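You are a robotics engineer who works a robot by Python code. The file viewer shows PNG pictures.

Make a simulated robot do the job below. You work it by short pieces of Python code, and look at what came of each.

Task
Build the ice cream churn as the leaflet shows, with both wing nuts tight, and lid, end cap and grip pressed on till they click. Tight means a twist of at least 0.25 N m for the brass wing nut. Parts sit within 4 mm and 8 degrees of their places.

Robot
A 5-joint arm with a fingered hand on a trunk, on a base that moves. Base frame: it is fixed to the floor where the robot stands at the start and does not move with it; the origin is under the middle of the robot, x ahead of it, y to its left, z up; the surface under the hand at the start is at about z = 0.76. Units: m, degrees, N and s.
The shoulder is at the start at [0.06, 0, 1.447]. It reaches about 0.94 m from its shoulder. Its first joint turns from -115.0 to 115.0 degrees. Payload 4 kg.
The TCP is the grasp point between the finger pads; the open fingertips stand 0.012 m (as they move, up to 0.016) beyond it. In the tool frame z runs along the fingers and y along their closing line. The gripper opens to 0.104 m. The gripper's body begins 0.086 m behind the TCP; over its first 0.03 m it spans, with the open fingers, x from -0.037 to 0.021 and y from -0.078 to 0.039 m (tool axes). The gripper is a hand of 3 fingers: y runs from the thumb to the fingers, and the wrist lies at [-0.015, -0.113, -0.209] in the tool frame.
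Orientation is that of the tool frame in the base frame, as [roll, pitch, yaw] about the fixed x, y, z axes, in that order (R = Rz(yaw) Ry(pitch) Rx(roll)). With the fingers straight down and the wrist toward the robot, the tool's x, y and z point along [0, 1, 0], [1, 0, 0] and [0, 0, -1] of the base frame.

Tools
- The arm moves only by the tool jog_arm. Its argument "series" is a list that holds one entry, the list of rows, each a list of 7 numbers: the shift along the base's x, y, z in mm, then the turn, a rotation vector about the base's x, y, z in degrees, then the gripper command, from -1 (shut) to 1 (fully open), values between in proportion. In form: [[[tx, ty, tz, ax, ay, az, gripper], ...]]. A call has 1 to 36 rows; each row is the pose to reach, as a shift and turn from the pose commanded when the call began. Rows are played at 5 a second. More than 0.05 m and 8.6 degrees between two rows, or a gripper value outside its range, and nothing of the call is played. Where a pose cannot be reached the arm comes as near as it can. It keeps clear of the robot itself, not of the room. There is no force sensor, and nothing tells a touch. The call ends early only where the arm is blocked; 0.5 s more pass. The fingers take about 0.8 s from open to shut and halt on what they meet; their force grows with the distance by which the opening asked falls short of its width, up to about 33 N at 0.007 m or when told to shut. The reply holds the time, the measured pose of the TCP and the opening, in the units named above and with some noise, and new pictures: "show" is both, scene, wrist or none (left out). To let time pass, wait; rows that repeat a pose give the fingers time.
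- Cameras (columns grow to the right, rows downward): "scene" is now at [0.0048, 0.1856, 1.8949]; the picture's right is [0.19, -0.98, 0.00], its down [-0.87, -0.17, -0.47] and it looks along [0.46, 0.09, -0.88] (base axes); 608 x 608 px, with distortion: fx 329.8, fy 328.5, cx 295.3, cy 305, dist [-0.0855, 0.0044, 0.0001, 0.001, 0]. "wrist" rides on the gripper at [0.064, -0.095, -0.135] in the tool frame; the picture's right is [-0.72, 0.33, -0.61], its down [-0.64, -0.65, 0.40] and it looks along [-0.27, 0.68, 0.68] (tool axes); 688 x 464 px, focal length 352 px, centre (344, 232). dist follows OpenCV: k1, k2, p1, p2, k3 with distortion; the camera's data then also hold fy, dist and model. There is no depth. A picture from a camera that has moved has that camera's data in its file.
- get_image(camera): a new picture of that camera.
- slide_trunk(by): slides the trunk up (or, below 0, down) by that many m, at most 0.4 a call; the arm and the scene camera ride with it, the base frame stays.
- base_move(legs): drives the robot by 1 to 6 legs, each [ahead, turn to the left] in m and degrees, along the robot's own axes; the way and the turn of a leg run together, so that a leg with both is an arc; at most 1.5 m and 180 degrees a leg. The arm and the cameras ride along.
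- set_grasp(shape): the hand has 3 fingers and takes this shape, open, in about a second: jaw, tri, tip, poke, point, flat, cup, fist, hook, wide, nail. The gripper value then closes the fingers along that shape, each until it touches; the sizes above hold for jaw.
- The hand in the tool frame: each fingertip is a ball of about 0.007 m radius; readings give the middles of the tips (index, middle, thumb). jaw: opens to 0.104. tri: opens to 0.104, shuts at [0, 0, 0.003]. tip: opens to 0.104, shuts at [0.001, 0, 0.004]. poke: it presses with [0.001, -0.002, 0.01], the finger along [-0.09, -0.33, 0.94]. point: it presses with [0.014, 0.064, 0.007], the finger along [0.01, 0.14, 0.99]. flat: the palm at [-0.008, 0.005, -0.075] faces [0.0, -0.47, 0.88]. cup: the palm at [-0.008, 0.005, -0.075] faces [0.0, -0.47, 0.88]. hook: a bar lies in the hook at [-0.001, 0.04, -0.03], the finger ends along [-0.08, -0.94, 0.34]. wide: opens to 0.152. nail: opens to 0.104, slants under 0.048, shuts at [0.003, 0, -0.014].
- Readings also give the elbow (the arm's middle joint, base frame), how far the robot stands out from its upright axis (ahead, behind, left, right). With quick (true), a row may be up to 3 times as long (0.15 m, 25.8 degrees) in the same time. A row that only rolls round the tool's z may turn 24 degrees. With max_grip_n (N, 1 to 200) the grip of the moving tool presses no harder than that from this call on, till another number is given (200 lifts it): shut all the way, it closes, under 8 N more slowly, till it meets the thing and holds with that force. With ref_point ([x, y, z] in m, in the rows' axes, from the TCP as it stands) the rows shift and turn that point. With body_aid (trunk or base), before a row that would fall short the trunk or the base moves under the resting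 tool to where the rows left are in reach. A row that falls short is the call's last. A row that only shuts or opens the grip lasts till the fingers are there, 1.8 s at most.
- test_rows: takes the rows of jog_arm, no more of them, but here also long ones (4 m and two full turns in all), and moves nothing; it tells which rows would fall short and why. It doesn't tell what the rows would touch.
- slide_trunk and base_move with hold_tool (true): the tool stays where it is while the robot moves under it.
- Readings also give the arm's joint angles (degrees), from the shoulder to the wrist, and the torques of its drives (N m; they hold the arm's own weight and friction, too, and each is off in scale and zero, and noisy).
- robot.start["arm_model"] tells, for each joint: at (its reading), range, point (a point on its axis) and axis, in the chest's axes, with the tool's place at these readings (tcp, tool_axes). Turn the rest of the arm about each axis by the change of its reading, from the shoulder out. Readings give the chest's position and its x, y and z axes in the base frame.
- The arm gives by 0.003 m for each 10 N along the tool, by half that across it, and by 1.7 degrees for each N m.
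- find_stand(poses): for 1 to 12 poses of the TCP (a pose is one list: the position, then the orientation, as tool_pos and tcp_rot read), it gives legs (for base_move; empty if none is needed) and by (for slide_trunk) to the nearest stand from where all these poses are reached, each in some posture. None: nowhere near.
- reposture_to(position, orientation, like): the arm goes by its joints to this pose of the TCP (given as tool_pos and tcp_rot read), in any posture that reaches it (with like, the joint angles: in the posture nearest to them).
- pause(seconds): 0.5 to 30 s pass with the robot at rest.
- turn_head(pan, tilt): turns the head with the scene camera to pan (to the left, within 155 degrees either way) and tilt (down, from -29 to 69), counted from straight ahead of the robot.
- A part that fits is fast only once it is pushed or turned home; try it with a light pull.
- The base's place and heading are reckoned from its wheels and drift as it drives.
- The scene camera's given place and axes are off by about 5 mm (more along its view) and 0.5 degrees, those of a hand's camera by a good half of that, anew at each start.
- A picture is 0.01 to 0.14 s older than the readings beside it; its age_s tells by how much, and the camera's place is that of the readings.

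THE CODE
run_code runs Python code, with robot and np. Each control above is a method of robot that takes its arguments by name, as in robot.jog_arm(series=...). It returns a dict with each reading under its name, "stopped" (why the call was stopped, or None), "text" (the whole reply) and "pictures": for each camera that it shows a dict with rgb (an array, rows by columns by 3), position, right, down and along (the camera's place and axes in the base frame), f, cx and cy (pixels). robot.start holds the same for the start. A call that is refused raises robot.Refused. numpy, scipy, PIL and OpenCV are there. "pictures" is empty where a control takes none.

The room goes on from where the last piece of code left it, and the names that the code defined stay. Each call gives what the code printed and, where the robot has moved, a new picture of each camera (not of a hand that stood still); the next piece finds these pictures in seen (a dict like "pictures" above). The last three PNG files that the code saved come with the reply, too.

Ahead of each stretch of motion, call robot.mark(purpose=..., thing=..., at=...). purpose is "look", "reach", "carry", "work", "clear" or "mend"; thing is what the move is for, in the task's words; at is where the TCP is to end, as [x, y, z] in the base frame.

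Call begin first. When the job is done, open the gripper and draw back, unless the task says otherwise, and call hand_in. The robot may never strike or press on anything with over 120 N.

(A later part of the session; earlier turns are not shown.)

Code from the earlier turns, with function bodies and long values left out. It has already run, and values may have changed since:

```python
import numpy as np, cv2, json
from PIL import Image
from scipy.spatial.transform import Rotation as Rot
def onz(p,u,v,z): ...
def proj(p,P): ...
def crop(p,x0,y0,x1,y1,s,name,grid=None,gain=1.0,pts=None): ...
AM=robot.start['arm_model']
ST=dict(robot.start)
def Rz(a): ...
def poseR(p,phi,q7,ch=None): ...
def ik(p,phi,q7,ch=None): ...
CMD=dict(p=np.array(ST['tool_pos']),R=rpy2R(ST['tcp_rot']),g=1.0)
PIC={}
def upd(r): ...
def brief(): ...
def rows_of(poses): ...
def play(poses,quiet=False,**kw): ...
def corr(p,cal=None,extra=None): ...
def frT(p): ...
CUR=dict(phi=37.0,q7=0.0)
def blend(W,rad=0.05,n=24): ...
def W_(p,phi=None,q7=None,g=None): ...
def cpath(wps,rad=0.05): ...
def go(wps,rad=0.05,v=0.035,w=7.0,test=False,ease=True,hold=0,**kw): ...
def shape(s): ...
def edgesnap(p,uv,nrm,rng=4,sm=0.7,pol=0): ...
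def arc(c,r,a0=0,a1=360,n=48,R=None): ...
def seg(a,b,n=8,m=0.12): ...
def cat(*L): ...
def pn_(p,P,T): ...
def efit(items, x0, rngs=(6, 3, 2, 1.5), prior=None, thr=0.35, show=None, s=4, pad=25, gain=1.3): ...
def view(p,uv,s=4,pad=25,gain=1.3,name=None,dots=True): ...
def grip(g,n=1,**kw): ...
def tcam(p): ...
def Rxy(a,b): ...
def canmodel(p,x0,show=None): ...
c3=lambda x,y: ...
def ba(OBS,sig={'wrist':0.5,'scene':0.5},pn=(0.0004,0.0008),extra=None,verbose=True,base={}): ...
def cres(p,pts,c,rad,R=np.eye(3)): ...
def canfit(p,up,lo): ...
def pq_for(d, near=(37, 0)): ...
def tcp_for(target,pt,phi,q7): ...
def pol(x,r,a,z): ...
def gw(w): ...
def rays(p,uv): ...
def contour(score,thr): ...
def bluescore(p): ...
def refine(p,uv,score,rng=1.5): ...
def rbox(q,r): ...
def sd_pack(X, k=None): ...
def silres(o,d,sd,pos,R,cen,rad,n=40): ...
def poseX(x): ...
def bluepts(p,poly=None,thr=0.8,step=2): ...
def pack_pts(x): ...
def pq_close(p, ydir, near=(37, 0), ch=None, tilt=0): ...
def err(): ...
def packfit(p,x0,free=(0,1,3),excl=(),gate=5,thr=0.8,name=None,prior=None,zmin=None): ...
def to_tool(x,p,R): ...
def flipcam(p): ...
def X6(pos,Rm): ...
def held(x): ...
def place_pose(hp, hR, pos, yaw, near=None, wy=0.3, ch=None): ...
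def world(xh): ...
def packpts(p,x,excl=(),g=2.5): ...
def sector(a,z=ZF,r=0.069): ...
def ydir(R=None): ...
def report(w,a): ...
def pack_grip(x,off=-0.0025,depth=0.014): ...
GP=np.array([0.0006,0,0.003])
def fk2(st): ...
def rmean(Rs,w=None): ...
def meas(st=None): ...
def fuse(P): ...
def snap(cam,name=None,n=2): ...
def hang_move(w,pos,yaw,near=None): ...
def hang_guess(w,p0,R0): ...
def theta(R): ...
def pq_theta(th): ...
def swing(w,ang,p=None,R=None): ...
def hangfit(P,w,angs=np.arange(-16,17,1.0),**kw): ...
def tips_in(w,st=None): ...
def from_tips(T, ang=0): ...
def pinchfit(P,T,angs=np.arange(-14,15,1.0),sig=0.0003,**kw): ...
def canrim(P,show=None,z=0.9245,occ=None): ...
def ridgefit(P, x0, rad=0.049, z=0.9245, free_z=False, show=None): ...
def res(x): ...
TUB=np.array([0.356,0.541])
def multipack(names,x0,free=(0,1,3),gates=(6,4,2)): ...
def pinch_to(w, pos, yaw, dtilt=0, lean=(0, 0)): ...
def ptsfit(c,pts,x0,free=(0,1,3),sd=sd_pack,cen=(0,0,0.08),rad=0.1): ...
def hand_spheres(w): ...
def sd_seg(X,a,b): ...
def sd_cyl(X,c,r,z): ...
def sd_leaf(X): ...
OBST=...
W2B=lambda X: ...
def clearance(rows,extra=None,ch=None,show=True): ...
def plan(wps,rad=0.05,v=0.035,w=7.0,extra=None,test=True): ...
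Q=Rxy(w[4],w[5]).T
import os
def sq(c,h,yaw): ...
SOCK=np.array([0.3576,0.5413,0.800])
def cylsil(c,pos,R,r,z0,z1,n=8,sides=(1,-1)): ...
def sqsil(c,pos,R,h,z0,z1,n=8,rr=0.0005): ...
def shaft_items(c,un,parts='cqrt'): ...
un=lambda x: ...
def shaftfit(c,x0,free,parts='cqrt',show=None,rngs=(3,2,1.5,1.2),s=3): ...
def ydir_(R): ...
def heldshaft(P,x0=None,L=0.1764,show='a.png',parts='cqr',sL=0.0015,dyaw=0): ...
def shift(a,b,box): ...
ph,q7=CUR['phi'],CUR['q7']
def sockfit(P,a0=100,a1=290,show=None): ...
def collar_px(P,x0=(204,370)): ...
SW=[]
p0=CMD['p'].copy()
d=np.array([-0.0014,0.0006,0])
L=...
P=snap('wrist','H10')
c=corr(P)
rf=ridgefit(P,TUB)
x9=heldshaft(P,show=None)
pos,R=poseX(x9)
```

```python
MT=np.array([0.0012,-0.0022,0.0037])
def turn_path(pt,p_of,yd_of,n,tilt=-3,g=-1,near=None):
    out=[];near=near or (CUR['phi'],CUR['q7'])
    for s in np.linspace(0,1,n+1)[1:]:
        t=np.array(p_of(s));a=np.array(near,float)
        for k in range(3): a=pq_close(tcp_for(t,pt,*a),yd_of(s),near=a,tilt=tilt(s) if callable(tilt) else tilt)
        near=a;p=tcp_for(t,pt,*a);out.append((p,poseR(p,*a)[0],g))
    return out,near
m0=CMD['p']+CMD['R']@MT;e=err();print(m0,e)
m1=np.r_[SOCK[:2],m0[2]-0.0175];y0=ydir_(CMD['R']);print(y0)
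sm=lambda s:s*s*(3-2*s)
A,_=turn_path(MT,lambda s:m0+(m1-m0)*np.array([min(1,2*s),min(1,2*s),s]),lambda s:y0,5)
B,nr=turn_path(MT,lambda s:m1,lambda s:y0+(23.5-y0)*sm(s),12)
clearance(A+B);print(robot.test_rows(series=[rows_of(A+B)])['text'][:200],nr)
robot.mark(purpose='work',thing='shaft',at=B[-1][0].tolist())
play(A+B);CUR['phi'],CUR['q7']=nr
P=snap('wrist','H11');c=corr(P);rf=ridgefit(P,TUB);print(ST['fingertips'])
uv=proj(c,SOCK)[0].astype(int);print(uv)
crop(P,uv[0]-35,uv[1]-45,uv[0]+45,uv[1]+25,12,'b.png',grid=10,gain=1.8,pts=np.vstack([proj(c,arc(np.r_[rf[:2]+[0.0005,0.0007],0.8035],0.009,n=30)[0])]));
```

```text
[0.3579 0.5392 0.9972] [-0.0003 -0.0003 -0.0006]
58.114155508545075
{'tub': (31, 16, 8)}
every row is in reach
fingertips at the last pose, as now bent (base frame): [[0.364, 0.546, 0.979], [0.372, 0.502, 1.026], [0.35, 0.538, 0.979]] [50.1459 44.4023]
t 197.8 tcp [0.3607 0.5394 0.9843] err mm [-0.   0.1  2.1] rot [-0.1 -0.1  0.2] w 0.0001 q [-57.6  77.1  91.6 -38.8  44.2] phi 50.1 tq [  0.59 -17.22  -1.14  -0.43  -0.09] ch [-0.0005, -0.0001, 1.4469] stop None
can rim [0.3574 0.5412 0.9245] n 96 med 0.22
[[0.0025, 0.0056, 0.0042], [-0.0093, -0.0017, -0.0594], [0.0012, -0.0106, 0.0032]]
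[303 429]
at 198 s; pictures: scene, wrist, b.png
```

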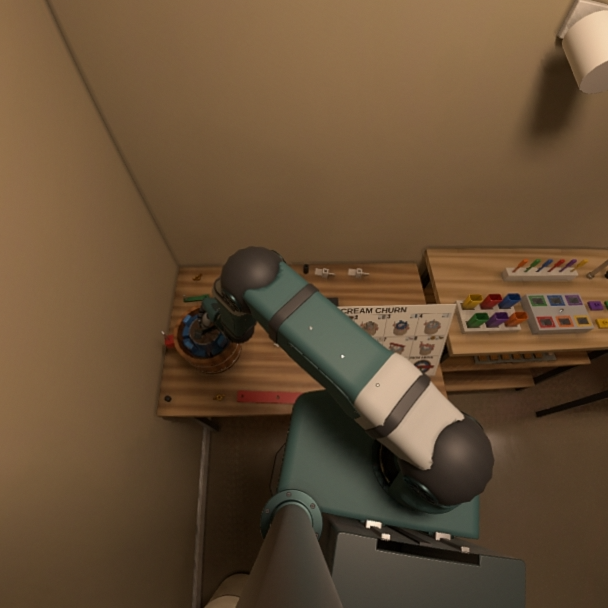

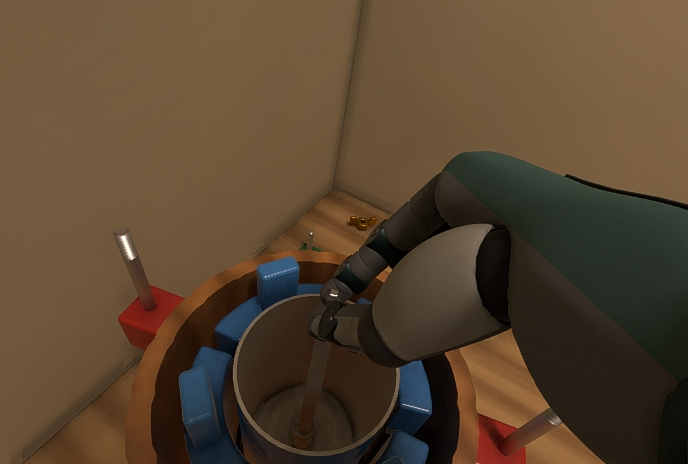

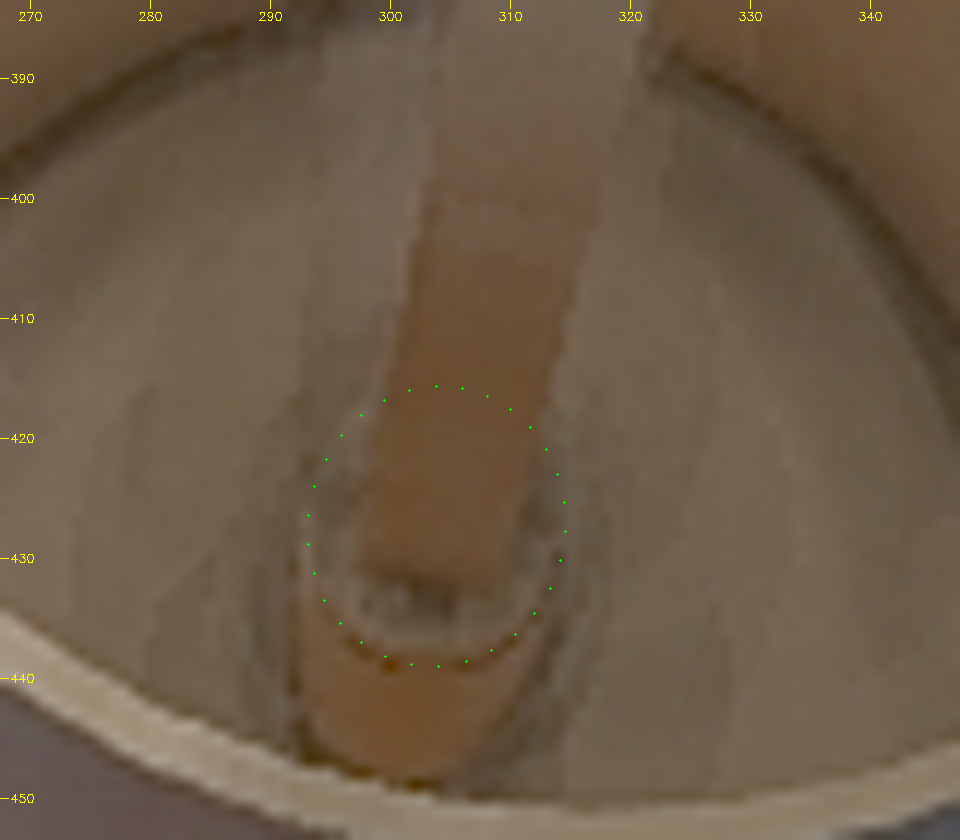

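```python
OBST['shaft']=lambda X:np.hypot(np.hypot(X[:,0]-SOCK[0],X[:,1]-SOCK[1]),np.maximum(X[:,2]-0.99,0))-0.006
def padfit(pics,x0,show=None,free=(0,1,2,3),dims=(0.011,0.0055),rngs=(4,2,1.5,1.2),s=8):
    x0=np.r_[x0,0,0][:6].astype(float);free=list(free)
    def un(y): x=x0.copy();x[free]=y[:len(free)];return (*poseX(x),y[len(free):] if dims is None else dims)
    def sqr(y,k):
        pos,R,d=un(y);C=[pos+R@[a*d[k],b*d[k],0] for a,b in[(1,1),(-1,1),(-1,-1),(1,-1)]]
        return cat(*[seg(C[i],C[(i+1)%4],8 if k==0 else 5,0.15) for i in range(4)])
    it=sum([[(c,lambda y:sqr(y,0)),(c,lambda y:sqr(y,1))] for c in pics],[])
    y=efit(it,np.r_[x0[free],[0.011,0.0055] if dims is None else []],rngs=rngs,show=show,s=s,pad=14,gain=1.2);x=x0.copy();x[free]=y[:len(free)];return x
XP2=padfit([corr(PIC[n]) for n in('D1','D3','H1','H2','H4')],[0.745,0.195,0.79,90],show='a.png',dims=None,s=5)
XP3=padfit([corr(PIC[n]) for n in('D1','H1','H2')],[0.771,0.065,0.79,90],show='b.png',free=(0,1,3),s=5)
for nm,p in(('P2',[0.745,0.195,0.786]),('P3',[0.771,0.065,0.786]),('sp',[0.735,0.28,0.795])):
    for cz in(1.32,1.28,1.24,1.2):
        ch=(np.array([0,0,cz]),0.);a=pq_close(p,0 if nm!='sp' else 22,ch=ch,tilt=-3);R=poseR(p,*a,ch)[0];q=ik(p,*a,ch)
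        b=clearance([(np.array(p),R,-0.2)],ch=ch,show=False);print(nm,cz,np.round(a,1),None if q is None else np.round(q),{k:round(v[0]*1e3) for k,v in b.items() if v[0]<0.06})
```

```text
fit [ 0.7443  0.1979  0.7925 89.0643  0.0109  0.0055] sd [0.0004 0.0001 0.0005 0.5942 0.0001 0.0001] med px 0.16 n 260
fit [ 0.7741  0.0647 91.6823] sd [0.0001 0.0001 1.0032] med px 0.24 n 154
P2 1.32 [41.4 17.5] [-14.  97.  45.  -4.  17.] {'back wall': 22, 'table': 14, 'leaflet': 16}
P2 1.28 [41.4 17.5] [-14.  89.  55.  -6.  17.] {'back wall': 22, 'table': 14, 'leaflet': 21}
P2 1.24 [41.4 17.5] [-14.  82.  62.  -6.  17.] {'back wall': 22, 'table': 14, 'leaflet': 21}
P2 1.2 [41.4 17.5] [-14.  76.  68.  -5.  17.] {'back wall': 22, 'table': 14, 'leaflet': 20}
P3 1.32 [40.1  4.7] [-4. 98. 42.  0.  5.] {'back wall': 23, 'table': 14, 'leaflet': 17}
P3 1.28 [40.1  4.7] [-4. 90. 52. -2.  5.] {'back wall': 23, 'table': 14, 'leaflet': 22}
P3 1.24 [40.1  4.7] [-4. 83. 59. -2.  5.] {'back wall': 23, 'table': 14, 'leaflet': 23}
P3 1.2 [40.1  4.7] [-4. 77. 65. -2.  5.] {'back wall': 23, 'table': 14, 'leaflet': 22}
sp 1.32 [40.  -0.8] [-21. 101.  33.   6.  -1.] {'back wall': 10, 'table': 23, 'leaflet': 20}
sp 1.28 [40.  -0.8] [-21.  92.  46.   3.  -1.] {'back wall': 10, 'table': 23, 'leaflet': 28}
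sp 1.24 [40.  -0.8] [-21.  84.  54.   2.  -1.] {'back wall': 10, 'table': 23, 'leaflet': 31}
sp 1.2 [40.  -0.8] [-21.  78.  60.   2.  -1.] {'back wall': 10, 'table': 23, 'leaflet': 29}
at 198 s; pictures: a.png, b.png
```

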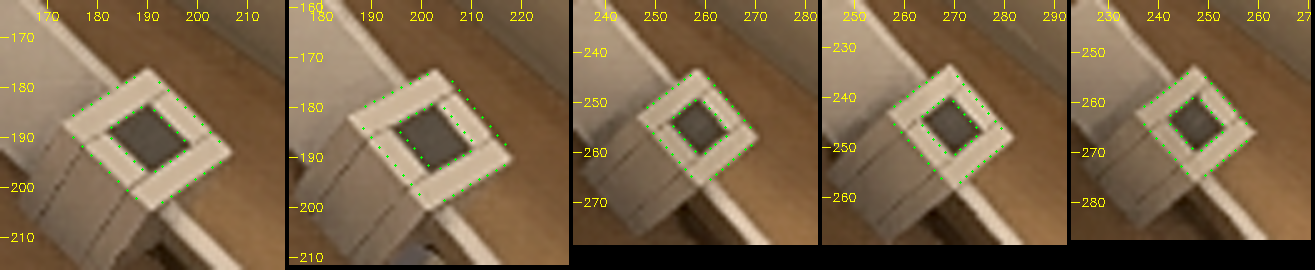

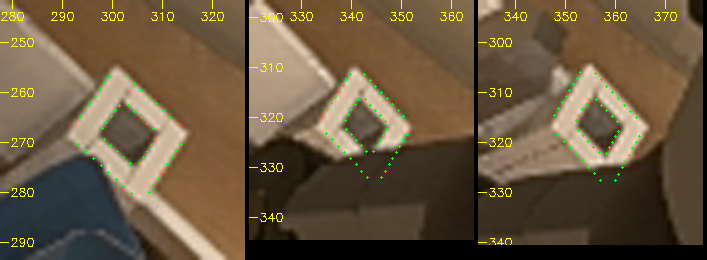

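```python
p0=CMD['p'].copy();R0=CMD['R']
robot.mark(purpose='clear',thing='shaft',at=(p0+[0,0,0.055]).tolist())
grip(gw(0.038))
go([W_(p0+[0,0,0.055],47,36)],v=0.025)
P=snap('wrist','H12');c=corr(P);rf=ridgefit(P,TUB);print(ST['fingertips'])
xs=shaftfit(c,np.r_[SOCK[:2],0.8035,24.5,0,0],(0,1,4,5),show='a.png',s=5)
uv=proj(c,SOCK+[0,0,0.18])[0].astype(int);print(uv)
crop(P,uv[0]-45,uv[1]-25,uv[0]+45,min(464,uv[1]+110),8,'b.png',grid=10,gain=1.8);
```

```text
t 199.2 tcp [0.3602 0.5395 0.9825] err mm [-0.4  0.1  0.2] rot [14.6  6.5 -4.9] w 0.0394 q [-57.6  77.3  91.5 -38.8  44.3] phi 50.0 tq [  0.15 -19.85  -2.16  -0.92   0.  ] ch [-0.0003, 0.0003, 1.4468] stop None
Traceback (most recent call last):
  File "code111", line 4, in <module>
    go([W_(p0+[0,0,0.055],47,36)],v=0.025)
    ~~^^^^^^^^^^^^^^^^^^^^^^^^^^^^^^^^^^^^
  File "code12", line 29, in go
    try: return play(rows,**kw)
                ~~~~^^^^^^^^^^^
  File "code5", line 22, in play
    r=robot.jog_arm(series=[rows_of(ch)],**kw);upd(r)
Refused: row 1 steps farther than a row can; nothing moved
at 199 s; pictures: scene, wrist
```

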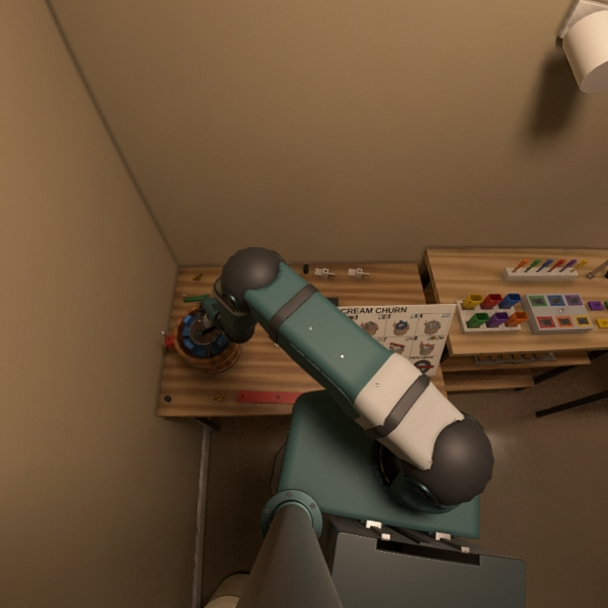

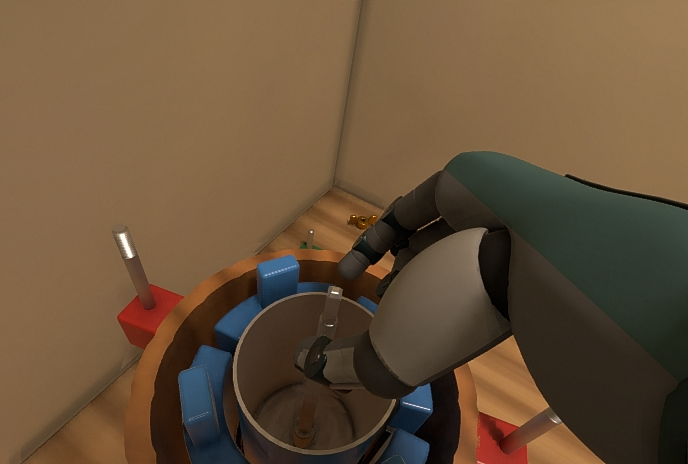

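```python
import types,dis
G=globals();deps={}
def names(co):
    s={i.argval for i in dis.get_instructions(co) if i.opname=='LOAD_GLOBAL'}
    for k in co.co_consts:
        if isinstance(k,types.CodeType): s|=names(k)
    return s
for n,fn in list(G.items())+[('OBST:'+k,v) for k,v in OBST.items()]:
    if isinstance(fn,types.FunctionType) and fn.__code__.co_filename.startswith('code'):
        for g in names(fn.__code__):
            if g in G and not callable(G[g]) and not isinstance(G[g],types.ModuleType): deps.setdefault(g,[]).append(n)
print({k:v[:5] for k,v in deps.items()})
```

```text
{'R0': ['fk_chest'], 'TCP0': ['fk_chest'], 'AX': ['fk_chest'], 'Q0': ['fk_chest'], 'PT': ['fk_chest'], 'IDX': ['qnow', 'brief'], 'ST': ['qnow', 'chest', 'upd', 'meas', 'brief'], 'WR': ['poseR', 'ik', 'hand_spheres', 'clearance'], 'RNG': ['okq'], 'CAMP': ['wcam', 'ba', 'tcam', 'fuse'], 'CAMR': ['wcam', 'ba', 'tcam', 'fuse'], 'LOG': ['upd'], 'CMD': ['sync', 'brief', 'rows_of', 'play', 'jpath'], 'robot': ['play', 'go', 'shape', '_snap', 'plan'], 'CAL': ['corr', 'ba'], 'W0': ['ba'], 'PIC': ['ba', 'res', '_snap', 'multipack'], 'TIPS': ['ba'], 'TA': ['toT', 'frT', 'OBST:left wall', 'OBST:back wall', 'OBST:table'], 'CUR': ['cpath', 'go', 'place_pose', 'hang_move', 'pq_theta'], 'DV': ['res'], 'PK': ['sd_pack', 'pack_pts', 'pack_grip'], 'FL': ['flipcam', 'held'], 'TYAW': ['sector', 'report', 'OBST:stud R', 'OBST:stud L'], 'TUB': ['sector', 'report', 'canrim', 'OBST:tub', 'OBST:stud R'], 'GP': ['hang_move', 'hang_guess', 'swing', 'pinch_to'], 'ZF': ['report'], 'bias_r': ['fk2'], 'bias_t': ['fk2'], 'LB': ['sd_leaf', 'OBST:leaflet'], 'LA': ['sd_leaf', 'OBST:leaflet'], 'LE': ['sd_leaf', 'OBST:leaflet'], 'OBST': ['clearance'], 'SD': ['shaftfit', 'heldshaft'], 'SOCK': ['sockfit', 'OBST:shaft'],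 'a': ['collar_px'], 'ZT': ['OBST:table']}
at 199 s; pictures: none, as the robot has not moved
```

```python
R0=np.array(AM['tool_axes']).T;U_,_,Vt_=np.linalg.svd(R0);R0=U_@Vt_
CUR['phi'],CUR['q7']=nr
import copy
CONST={k:copy.deepcopy(globals()[k]) for k in['R0','TCP0','AX','Q0','PT','IDX','WR','RNG','CAMP','CAMR','TA','FL','TYAW','TUB','GP','bias_r','bias_t','LB','LA','LE','ZT','SD']}
def guard():
    for k,v in CONST.items():
        if not np.array_equal(np.array(globals()[k]),np.array(v)): raise RuntimeError('constant changed: '+k)
_rows_of=rows_of
def rows_of(poses): guard();return _rows_of(poses)
brief();print(Rot.from_matrix(poseR(CMD['p'],*nr)[0]@CMD['R'].T).as_rotvec(degrees=True))
go([W_(CMD['p']+[0,0,0.055],47,36)],v=0.025)
P=snap('wrist','H12');c=corr(P);rf=ridgefit(P,TUB);print(ST['fingertips'])
xs=shaftfit(c,np.r_[SOCK[:2],0.8035,24.5,0,0],(0,1,4,5),show='a.png',s=5)
uv=proj(c,SOCK+[0,0,0.18])[0].astype(int);print(uv)
crop(P,uv[0]-45,uv[1]-25,uv[0]+45,min(464,uv[1]+110),8,'b.png',grid=10,gain=1.8);
```

```text
t 199.2 tcp [0.3602 0.5396 0.9824] err mm [-0.5  0.3  0.2] rot [-0.2 -0.1  0.1] w 0.0394 q [-57.6  77.3  91.5 -38.8  44.3] phi 50.0 tq [  0.15 -19.85  -2.16  -0.92   0.  ] ch [-0.0003, 0.0003, 1.4468] stop None
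[-0.     -0.      0.0021]
t 201.1 tcp [0.3601 0.5398 1.0359] err mm [-0.6  0.4 -1.3] rot [ 0.1  0.1 -0.1] w 0.0393 q [-57.8  67.4  97.3 -31.8  36.3] phi 47.1 tq [  0.5  -19.66  -2.26  -0.95  -0.04] ch [-0.0003, 0.0004, 1.4468] stop None
can rim [0.3574 0.5414 0.9245] n 86 med 0.21
[[0.0004, 0.0257, 0.0039], [-0.0096, -0.0032, -0.0467], [0.0002, -0.0265, 0.0028]]
fit [ 0.3585  0.542  -0.0004 -0.0005] sd [0.0002 0.0001 0.0069 0.0117] med px 0.20 n 79
[309 352]
at 201 s; pictures: scene, wrist, a.png, b.png
```

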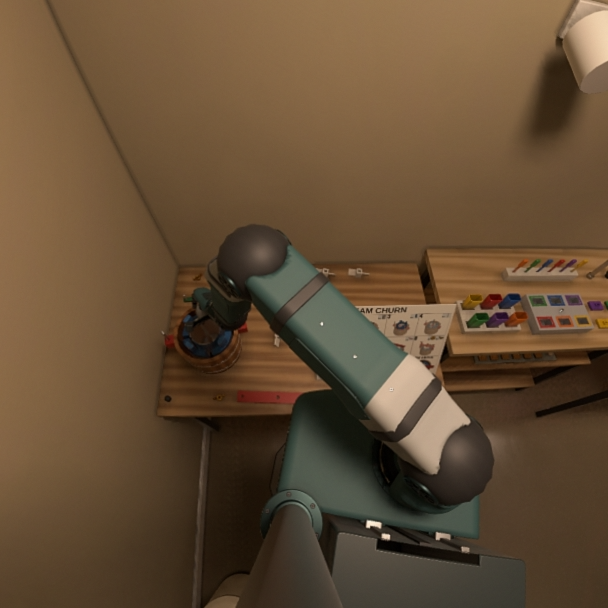

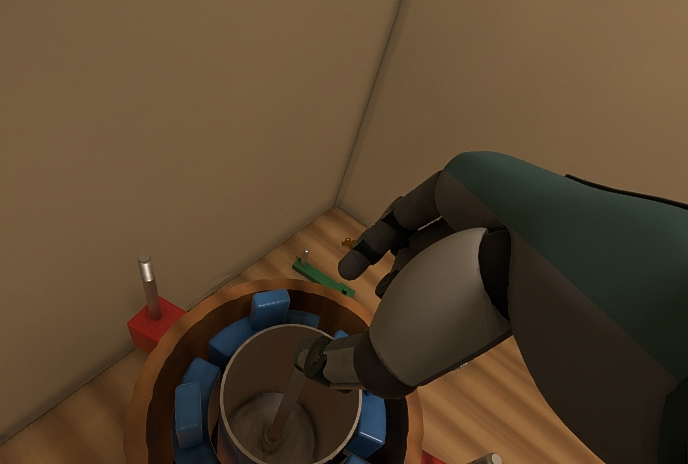

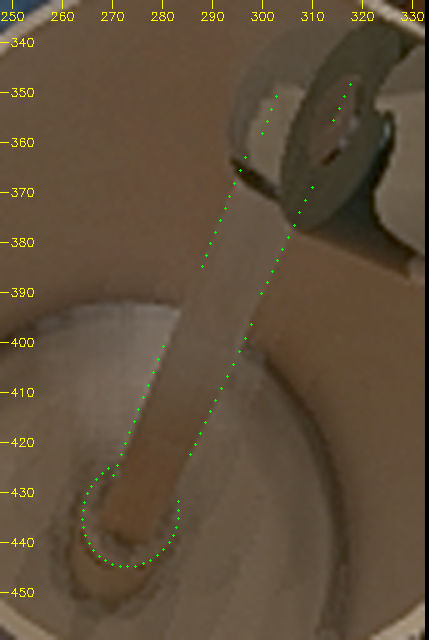

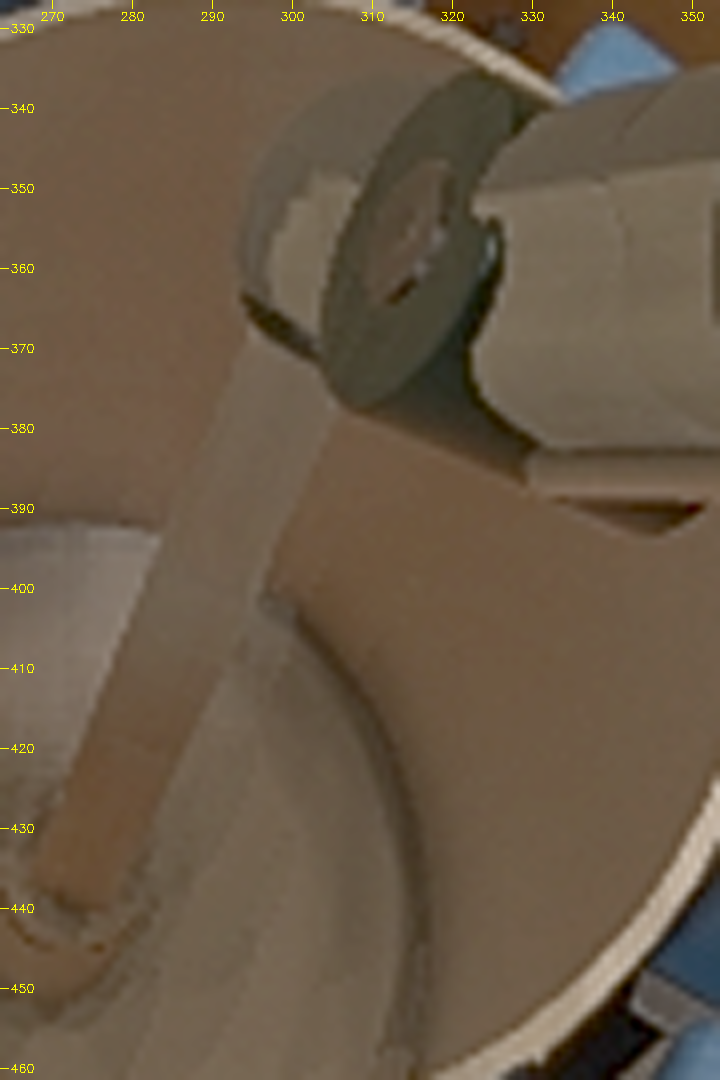

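```python
fs=sorted(os.listdir('pics'),key=lambda f:os.path.getmtime('pics/'+f));print(len(fs),fs[-8:])
c=corr(PIC['H4']);x=efit([(c,lambda x:arc([x[0],x[1],0.79],x[2],n=24))],[0.6069,0.1519,0.0043],rngs=(3,1.5));
for z in(0.786,0.788,0.79,0.792): print(z,onz(c,*proj(c,[x[0],x[1],0.79])[0],z))
print(open('now.json').read()[:1500])
```

```text
626 ['012_scene.json', '281_wrist.json', '159_wrist.json', '035_wrist.png', '085_scene.json', '070_wrist.png', '263_wrist.json', '238_wrist.json']
fit [0.6065 0.1521 0.0045] sd [0.0001 0.0001 0.0001] med px 0.06 n 24
0.786 [0.6077 0.1516 0.786 ]
0.788 [0.6071 0.1519 0.788 ]
0.79 [0.6065 0.1521 0.79  ]
0.792 [0.6058 0.1523 0.792 ]
{"scene": "pics/350_scene", "wrist": "pics/350_wrist"}
at 201 s; pictures: none, as the robot has not moved
```

```python
import json
print(sorted(os.listdir('pics'))[-20:])
def loadpic(k):
    j=json.load(open('pics/%s.json'%k));d={a:(np.array(b) if isinstance(b,list) else b) for a,b in j.items()};d['rgb']=np.array(Image.open('pics/%s.png'%k).convert('RGB'));return d
Q=loadpic('347_wrist');print({k:v for k,v in Q.items() if k!='rgb'})
rf=ridgefit(Q,TUB);c=corr(Q);c['position']=c['position']-np.r_[rf[:2]-[0.3573,0.5409],0];PIC['H11b']=Q
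crop(Q,300,275,370,345,12,'b.png',grid=10,gain=1.5,pts=proj(c,[np.r_[SOCK[:2],0.804]+Rz(24.5)@[a*0.0035,b*0.0035,0.184] for a in(1,-1) for b in(1,-1)]));
```

```text
['341_wrist.json', '341_wrist.png', '342_wrist.json', '342_wrist.png', '343_scene.json', '343_scene.png', '343_wrist.json', '343_wrist.png', '346_scene.json', '346_scene.png', '346_wrist.json', '346_wrist.png', '348_wrist.json', '348_wrist.png', '349_wrist.json', '349_wrist.png', '350_scene.json', '350_scene.png', '350_wrist.json', '350_wrist.png']
Traceback (most recent call last):
  File "code116", line 5, in <module>
    Q=loadpic('347_wrist');print({k:v for k,v in Q.items() if k!='rgb'})
  File "code116", line 4, in loadpic
    j=json.load(open('pics/%s.json'%k));d={a:(np.array(b) if isinstance(b,list) else b) for a,b in j.items()};d['rgb']=np.array(Image.open('pics/%s.png'%k).convert('RGB'));return d
                ~~~~^^^^^^^^^^^^^^^^^^
FileNotFoundError: [Errno 2] No such file or directory: 'pics/347_wrist.json'
at 201 s; pictures: none, as the robot has not moved
```

```python
Q=loadpic('346_wrist');print({k:v for k,v in Q.items() if k!='rgb'})
rf=ridgefit(Q,TUB);c=corr(Q);c['position']=c['position']-np.r_[rf[:2]-[0.3573,0.5409],0];PIC['H11b']=Q
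crop(Q,300,275,370,345,12,'b.png',grid=10,gain=1.5,pts=proj(c,[np.r_[SOCK[:2],0.804]+Rz(24.5)@[a*0.0035,b*0.0035,0.184] for a in(1,-1) for b in(1,-1)]));
```

```text
{'position': array([0.2734, 0.483 , 1.126 ]), 'right': array([ 0.6684, -0.7285,  0.1505]), 'down': array([-0.433 , -0.5456, -0.7176]), 'along': array([ 0.6048,  0.4144, -0.68  ]), 'f': 352.2, 'cx': 344.0, 'cy': 232.0, 'age_s': 0.048}
can rim [0.3571 0.5422 0.9245] n 98 med 0.02
at 201 s; pictures: b.png
```

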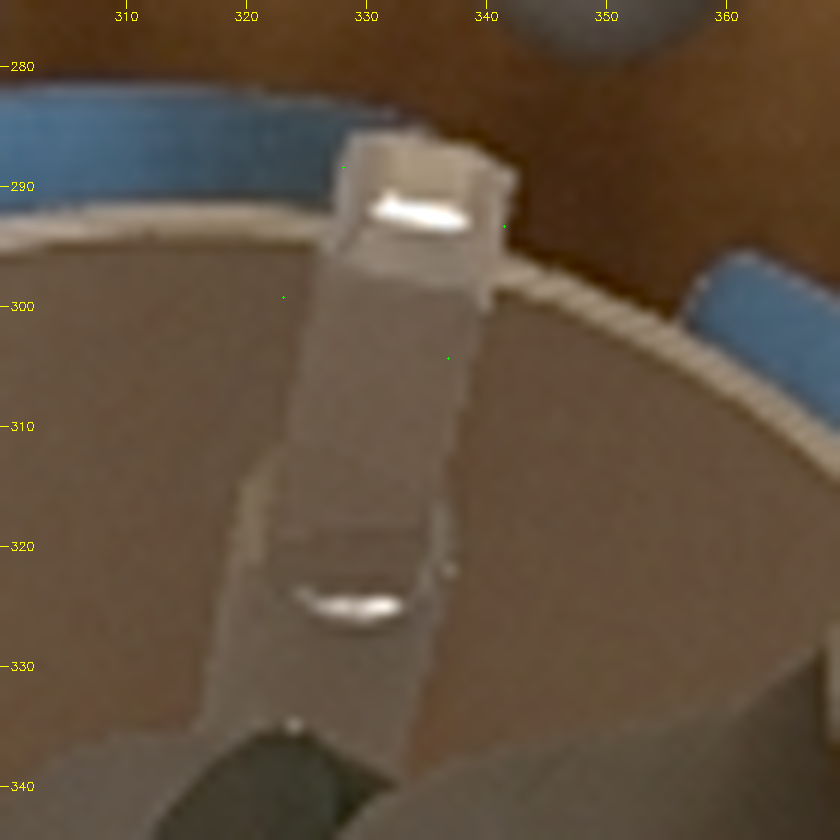

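```python
def trunk(by):
    r=robot.slide_trunk(by=by);upd(r);CMD['p']=CMD['p']+[0,0,by];brief();return r
hub2=XP2[:3]+[0,0,-0.0065]
ph,q7=pq_close(hub2,5,tilt=-3);pg=tcp_for(hub2,GP,ph,q7);pa=pg+[0,0,0.032]
BY=-0.177
wps=[W_(np.array([0.52,0.42,1.06]),None,None,None),W_(np.array([0.70,0.25,1.02]),ph,q7),W_(pa-[0,0,BY])]
rows=plan(wps,rad=0.08,v=0.04)
clearance([(pa,poseR(pa,ph,q7)[0],gw(0.04))],ch=(np.array([0,0,1.447+BY]),0.))
robot.mark(purpose='reach',thing='paddle',at=pg.tolist())
go(wps,rad=0.08,v=0.04)
trunk(BY)
P=snap('wrist','I1');c=corr(P)
x=padfit([c],XP2,show='a.png',free=(0,1,3),s=8)
```

```text
{'back wall': (21, 14, 3), 'shaft': (36, 0, 8)}
15 rows; every row is in reach
{'back wall': (20, 0, 3), 'table': (48, 0, 8), 'leaflet': (46, 0, 28)}
t 204.5 tcp [0.745  0.1957 0.9982] err mm [ 0.7 -1.2  0.3] rot [ 0.   0.  -0.2] w 0.0393 q [-14.2  81.7  61.7  -4.   11.9] phi 40.6 tq [  0.79 -22.45  -4.18  -0.83  -0.02] ch [-0.0003, 0.0002, 1.4469] stop None
t 207.2 tcp [0.7459 0.197  0.8222] err mm [1.6 0.1 1.3] rot [ 0.1 -0.1 -0.2] w 0.0393 q [-14.2  82.   61.4  -4.2  11.9] phi 40.8 tq [  0.28 -21.93  -4.63  -0.77  -0.01] ch [0.0009, 0.0005, 1.2734] stop None
fit [ 0.7446  0.1974 88.8825] sd [0.0001 0.0001 0.9678] med px 0.26 n 49
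at 207 s; pictures: scene, wrist, a.png
```

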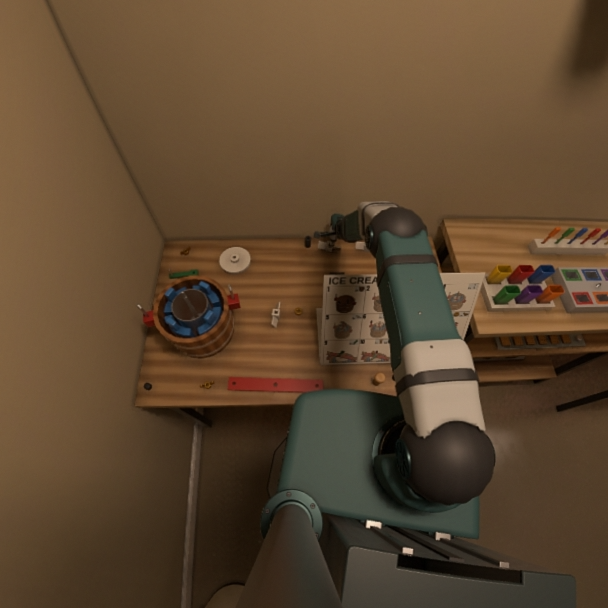

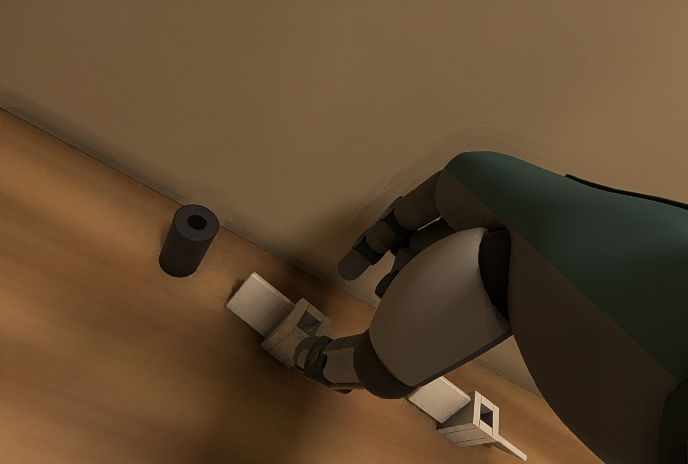

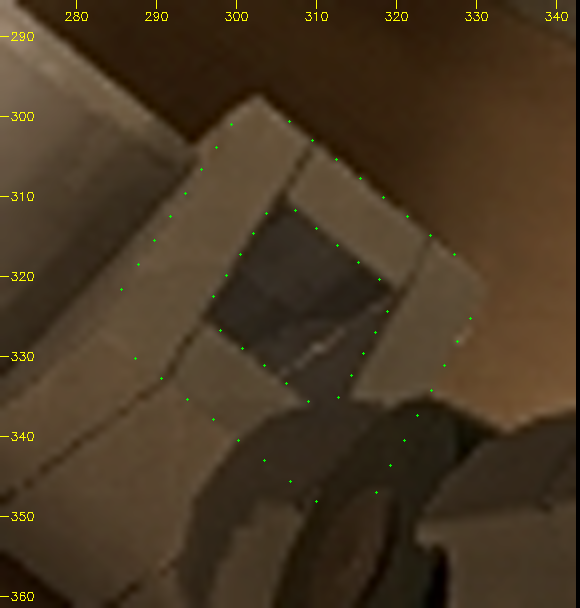

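```python
def trunk(by):
    c0=np.array(ST['chest position']);r=robot.slide_trunk(by=by);upd(r);CMD['p']=CMD['p']+np.array(ST['chest position'])-c0;brief();return r
CMD['p']=CMD['p']+[0.0012,0.0003,0.0035]
hub2=x[:3]+[0,0,-0.0065];pg=tcp_for(hub2,GP,ph,q7);print(pg,err())
go([pg-err()*[1,1,0.5]],v=0.02)
grip(-1,max_grip_n=6);print(ST['fingertips'])
P=snap('wrist','I2');c=corr(P)
xg=padfit([c],x,show='a.png',free=(0,1,3),s=8)
```

```text
[0.7446 0.1964 0.7889] [ 0.0004 -0.0002 -0.0022]
t 208.2 tcp [0.7445 0.1958 0.7872] err mm [ 0.4 -0.8 -2.8] rot [ 0.1 -0.  -0.2] w 0.0393 q [-14.2  87.7  55.9  -4.3  11.9] phi 40.7 tq [  0.03 -22.69  -4.27  -0.89   0.01] ch [0.0011, 0.0005, 1.2734] stop None
t 209.9 tcp [0.7442 0.1958 0.7871] err mm [ 0.1 -0.8 -2.9] rot [ 0.1 -0.1 -0.2] w 0.0187 q [-14.2  87.7  56.   -4.4  11.9] phi 40.7 tq [  0.34 -22.2   -4.6   -0.79  -0.03] ch [0.001, 0.0006, 1.2734] stop None
[[-0.0008, 0.0172, 0.0043], [-0.0085, -0.0026, -0.0514], [0.0003, -0.0157, 0.003]]
fit [ 0.7444  0.1973 89.8841] sd [0.0001 0.0001 0.888 ] med px 0.26 n 50
at 210 s; pictures: scene, wrist, a.png
```

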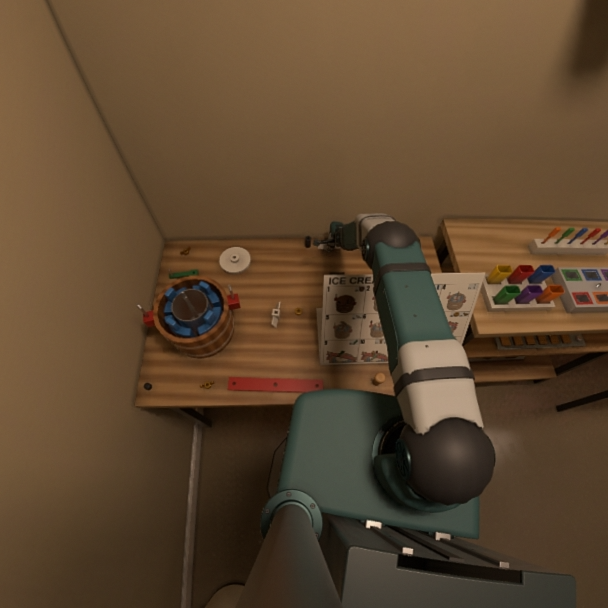

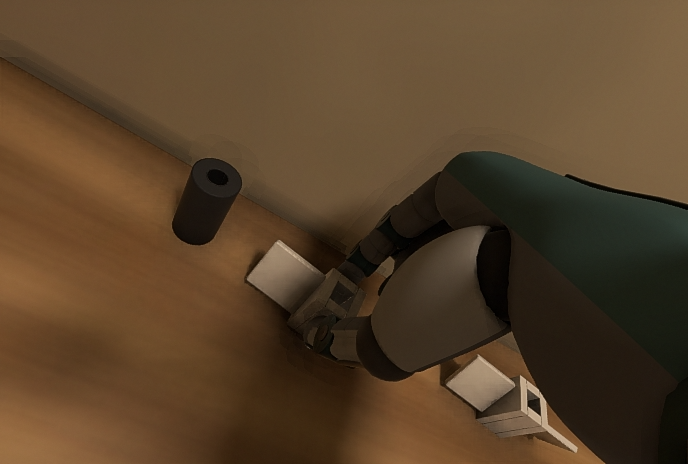

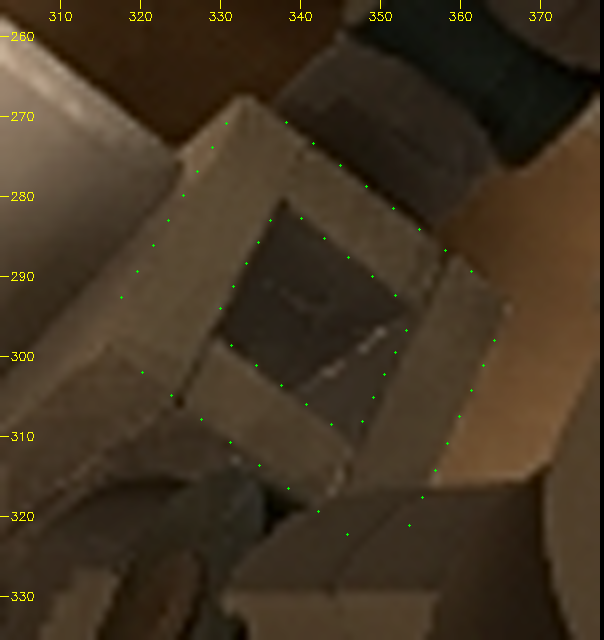

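```python
crop(PIC['I2'],235,225,385,355,7,'a.png',grid=10,gain=2.0);
crop(PIC['I2'],435,345,590,464,7,'b.png',grid=10,gain=1.4);
```

```text
at 210 s; pictures: a.png, b.png
```

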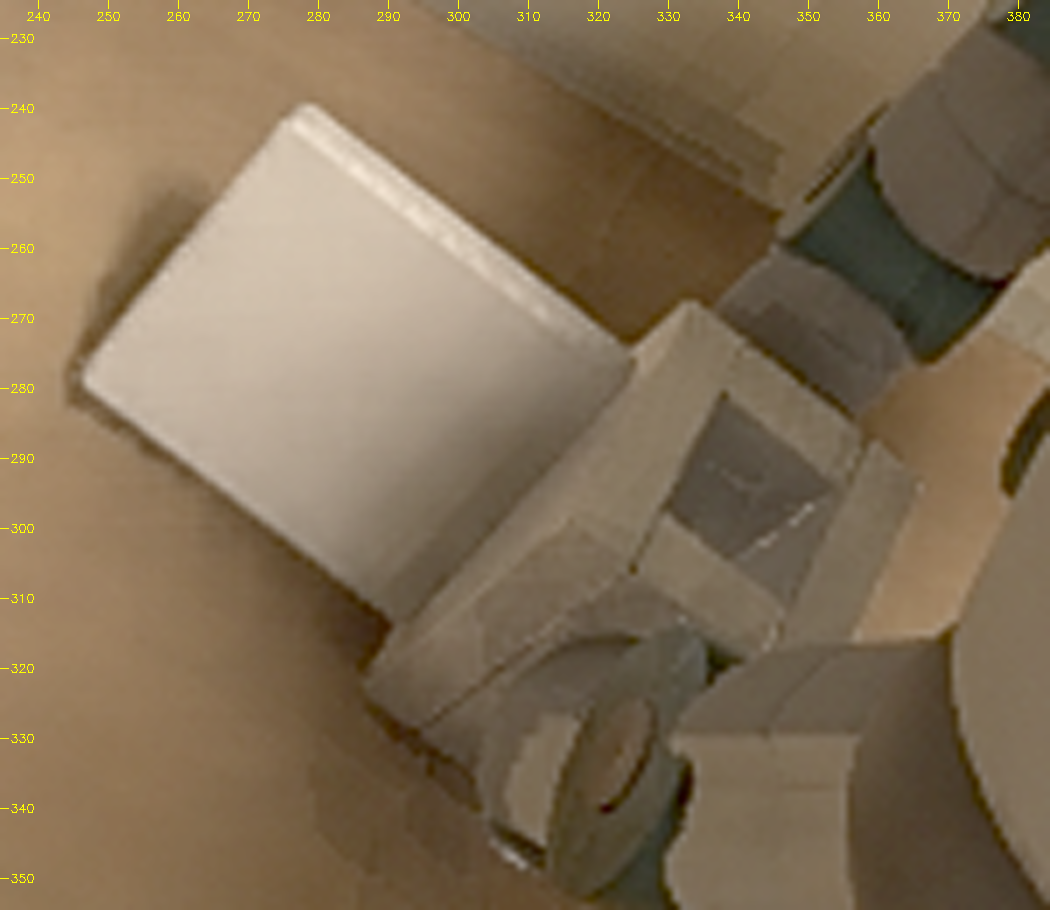

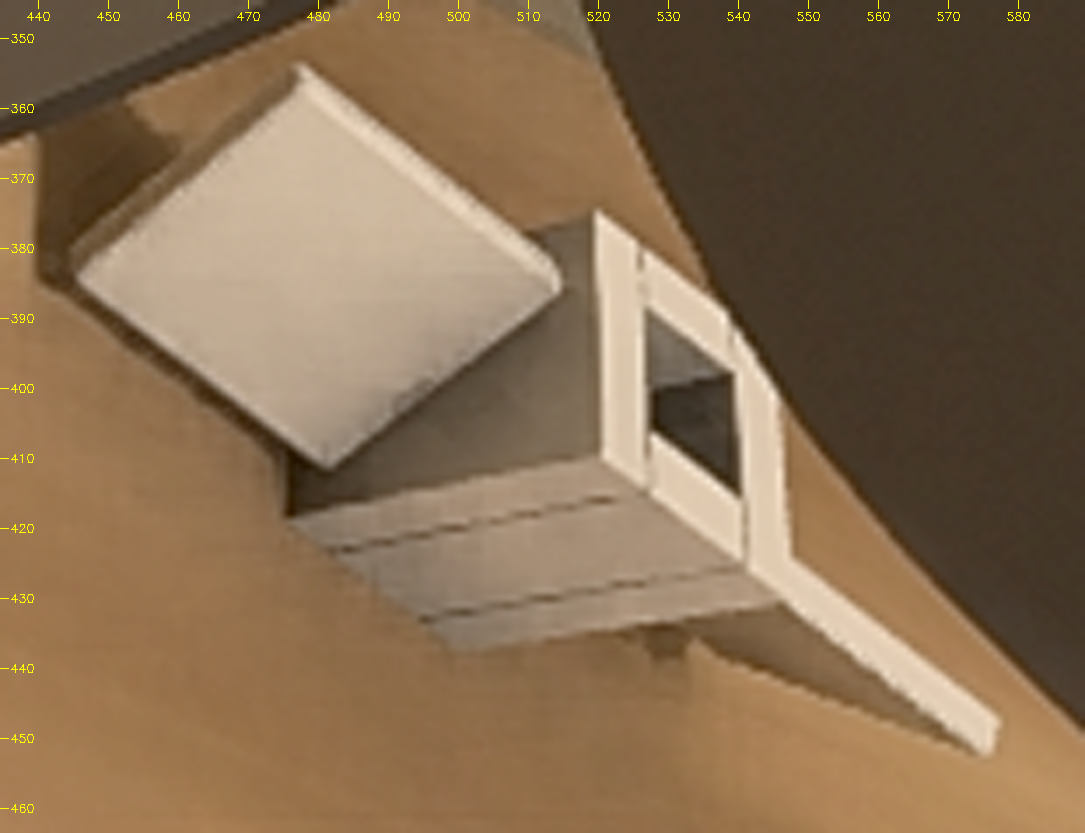

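```python
def box_edges(b,step=0.002,m=0.0012):
    c,h,R=b;Pt=[];T=[]
    for k in range(3):
        i,j=[a for a in range(3) if a!=k];n=int((2*h[k]-2*m)/step)
        if n<2: continue
        for si in(1,-1):
            for sj in(1,-1):
                q=np.zeros((n,3));q[:,k]=np.linspace(-1,1,n)*(h[k]-m);q[:,i]=si*h[i];q[:,j]=sj*h[j];Pt.append(q@R.T+c);T.append(np.tile(R[:,k],(n,1)))
    return np.vstack(Pt),np.vstack(T)
def hits_box(o,X,b,sh=0.0003):
    c,h,R=b;a=(o-c)@R;d=(X-o)@R;h=np.array(h)-sh
    with np.errstate(divide='ignore',invalid='ignore'):
        t1=(-h-a)/d;t2=(h-a)/d
    tn=np.minimum(t1,t2).max(1);tf=np.maximum(t1,t2).min(1);return (tn<tf)&(tn<1)&(tf>0)
def hand_occ(P,o,X,grow=0.001):
    # points hidden by the thumb or the palm (spheres that follow the thumb's tip)
    if 'tp' not in P: return np.zeros(len(X),bool)
    t=np.array(P['st']['fingertips'][2]);h=-t[1];Sx=[]
    for a,ra,b,rb,n in[(t+[0,-0.001,0],0.007,t+[0,-0.011,-0.016],0.0095,4),(t+[0,-0.011,-0.016],0.0095,[0,-0.028-0.45*h,-0.05],0.014,5),([0,-0.028-0.45*h,-0.05],0.018,[-0.005,-0.052,-0.10],0.027,5)]:
        for s in np.linspace(0,1,n): Sx.append([*(np.array(a)+(np.array(b)-a)*s),ra+(rb-ra)*s+grow])
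    Sx=np.array(Sx);C=Sx[:,:3]@P['tR'].T+P['tp'];D=X-o;Ln=np.linalg.norm(D,axis=1);D=D/Ln[:,None];tt=D@(C-o).T
    dist=np.sqrt(np.maximum(((C-o)**2).sum(1)[None]-tt**2,0));return ((dist<Sx[:,3])&(tt<Ln[:,None]+0.002)).any(1)
PD=np.array([0.0425,0.0155,0.0015,35.,-0.016,0.032])   # blade end, half width, half thickness, pitch, centre z, hub height
def pad_boxes(d):
    H=d[5];I=np.eye(3);B=[(np.array([0,0,-H/2]),(0.011,0.011,H/2),I)]
    for s in(0,180): B.append((Rz(s)@[(d[0]+0.0105)/2,0,d[4]],((d[0]-0.0105)/2,d[2],d[1]),Rz(s)@Rot.from_euler('x',d[3],degrees=True).as_matrix()))
    return B
def pad_model(d,counts=None):
    B=pad_boxes(d);B0=pad_boxes(PD0);E=[]
    for b,b0 in zip(B,B0):
        q,t=box_edges((np.zeros(3),b0[1],np.eye(3)));E.append(((q*np.array(b[1])/b0[1])@b[2].T+b[0],t@b[2].T))
    C=sq([0,0,0],0.0055,0);E.append(cat(*[seg(C[i],C[(i+1)%4],5,0.15) for i in range(4)]))
    return cat(*E),B
PD0=PD.copy()
def vis_item(P,c,model,un,x):
    # model(d)->((points,tangents),boxes); un(x)->(pos,R,d)
    pos,R,d=un(x);(q,t),B=model(d);o=R.T@(c['position']-pos);ok=~np.any([hits_box(o,q,b) for b in B],0)&~hand_occ(P,c['position'],q@R.T+pos)
    def m(x):
        pos,R,d=un(x);(q,t),B=model(d);return q[ok]@R.T+pos,t[ok]@R.T
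    return (c,m)
x0=np.r_[xg[:4],XP3[:2],XP3[3],PD]
unA=lambda x:(*poseX(x[:4]),x[7:]);unB=lambda x:(*poseX([x[4],x[5],x[2],x[6]]),x[7:])
for k in range(2):
    c=corr(PIC['I2']);it=[vis_item(PIC['I2'],c,pad_model,unA,x0)];c2=corr(PIC['I2']);it.append(vis_item({},c2,pad_model,unB,x0))
    x0=efit(it,x0,rngs=(4,2,1.5) if k==0 else (1.5,1.2),prior=lambda x:[(x[2]-x[12]-0.7598)/0.0005],show='a.png',s=5,pad=10,gain=1.7)
```

```text
fit [ 0.7446  0.1972  0.7922 90.7037  0.7718  0.0641 91.4489  0.0415  0.0138  0.0016 25.1974 -0.0162  0.0324] sd [0.0002 0.0001 0.0002 0.2104 0.0002 0.0003 0.0979 0.0001 0.0001 0.0001 0.2926 0.0001 0.0002] med px 0.18 n 349
fit [ 0.7447  0.1972  0.7922 90.7612  0.7718  0.064  91.4462  0.0415  0.0138  0.0016 25.1578 -0.0162  0.0324] sd [0.0002 0.0001 0.0002 0.1902 0.0002 0.0003 0.0954 0.0001 0.0001 0.0001 0.2888 0.0001 0.0002] med px 0.15 n 351
at 210 s; pictures: a.png
```

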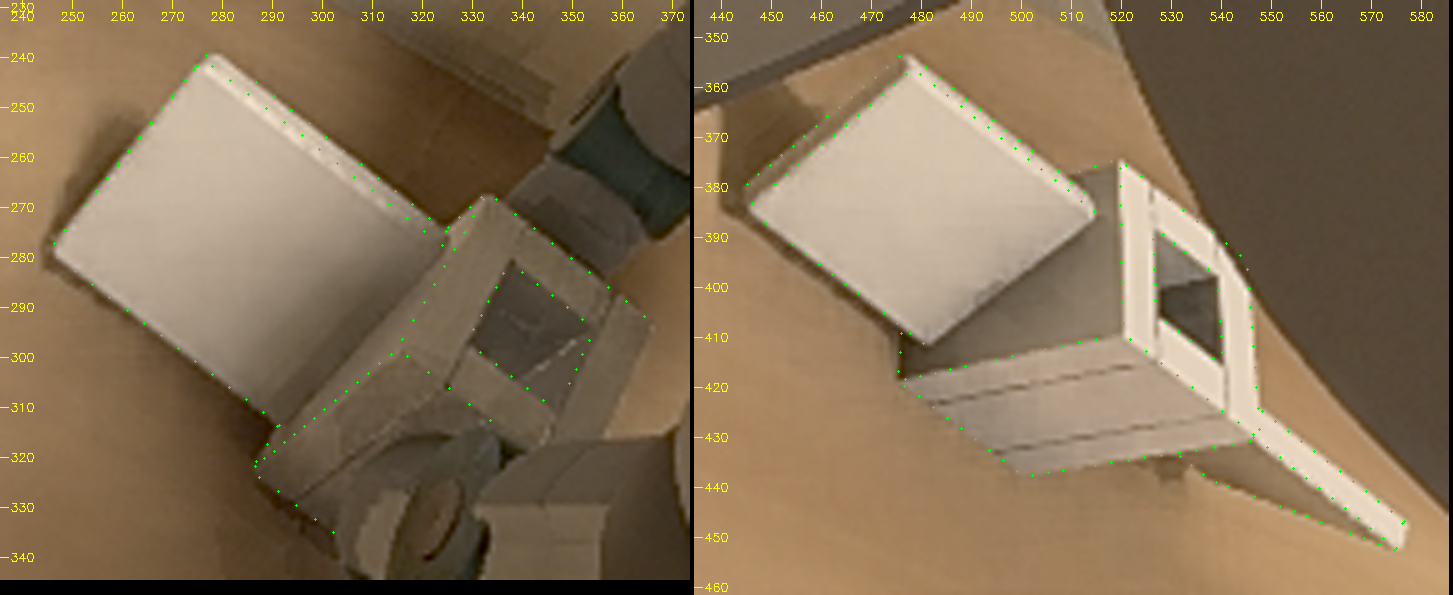

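```python
PD=np.array([0.0415,0.0138,0.0016,25.15,-0.0162,0.0324]);XP3=np.r_[x0[4:6],0.7922,x0[6],0,0];xg=np.r_[x0[:4],0,0]
def inhand(P,x): pos,R=poseX(x);return P['tR'].T@(pos-P['tp']),P['tR'].T@R
def fromhand(P,h): return X6(P['tp']+P['tR']@h[0],P['tR']@h[1])
def track(P,model,d,x0,sp=0.004,sr=6,show='a.png',rngs=(5,3,2,1.2),s=5,gain=1.7,free=(0,1,2,3,4,5),c=None):
    c=c or corr(P);x0=np.array(x0,float);free=list(free);sd=np.array([sp,sp,sp,sr,np.radians(sr),np.radians(sr)])[free]
    def full(y): x=x0.copy();x[free]=y;return x
    un=lambda y:(*poseX(full(y)),d);y=x0[free]
    for k in range(2): y=efit([vis_item(P,c,model,un,y)],y,rngs=rngs if k==0 else (1.5,1.2),prior=lambda y:(y-x0[free])/sd*0.5,show=show if k else None,s=s,pad=14,gain=gain)
    return full(y)
HP=inhand(PIC['I2'],xg);print(HP[0])
STOP=np.array([0.3583,0.5425,0.991])
bot=HP[0]+HP[1]@[0,0,-0.0324]
p1=tcp_for(STOP+[0,0,0.012],bot,ph,q7);print(p1)
wps=[CMD['p']+[-0.004,0.002,0.09],np.array([0.60,0.36,1.04]),np.r_[p1[:2]+[0.05,-0.03],p1[2]+0.02],p1]
ex=np.array([[*(HP[0]+HP[1]@[a,0,-0.016]),0.018] for a in(-0.03,0,0.03)])
rows=plan(wps,rad=0.06,v=0.04,extra=ex)
robot.mark(purpose='carry',thing='paddle',at=[0.3576,0.5413,0.93])
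go(wps,rad=0.06,v=0.04)
P=snap('wrist','I3');c=corr(P);print(ST['fingertips'])
xp=track(P,pad_model,PD,fromhand(P,HP));ridgefit(P,TUB)
crop(P,240,280,350,400,8,'b.png',grid=10,gain=1.7);
```

```text
[ 0.0018  0.001  -0.0049]
[0.3587 0.5413 1.0302]
{'back wall': (33, 0, 7), 'table': (17, 0, 29), 'leaflet': (37, 0, 31), 'shaft': (5, 17, 28)}
18 rows; every row is in reach
t 214.1 tcp [0.3579 0.5393 1.0293] err mm [-0.8 -2.  -1. ] rot [-0.1 -0.1  0.1] w 0.0189 q [-59.1  42.  103.7  -6.3  11.5] phi 40.6 tq [ -0.24 -17.93  -3.99  -0.88   0.03] ch [0.0009, 0.0007, 1.2734] stop None
[[-0.0008, 0.0172, 0.0043], [-0.0082, -0.0008, -0.058], [0.0003, -0.0157, 0.003]]
fit [  0.3565   0.5404   1.035  136.6106   0.0104  -0.0076] sd [0.0003 0.0002 0.0004 0.3283 0.0051 0.0054] med px 0.12 n 145
fit [  0.3565   0.5404   1.035  136.5508   0.0096  -0.0079] sd [0.0003 0.0002 0.0004 0.3326 0.0052 0.0054] med px 0.11 n 144
can rim [0.3572 0.5411 0.9245] n 91 med 0.07
at 214 s; pictures: scene, wrist, a.png, b.png
```

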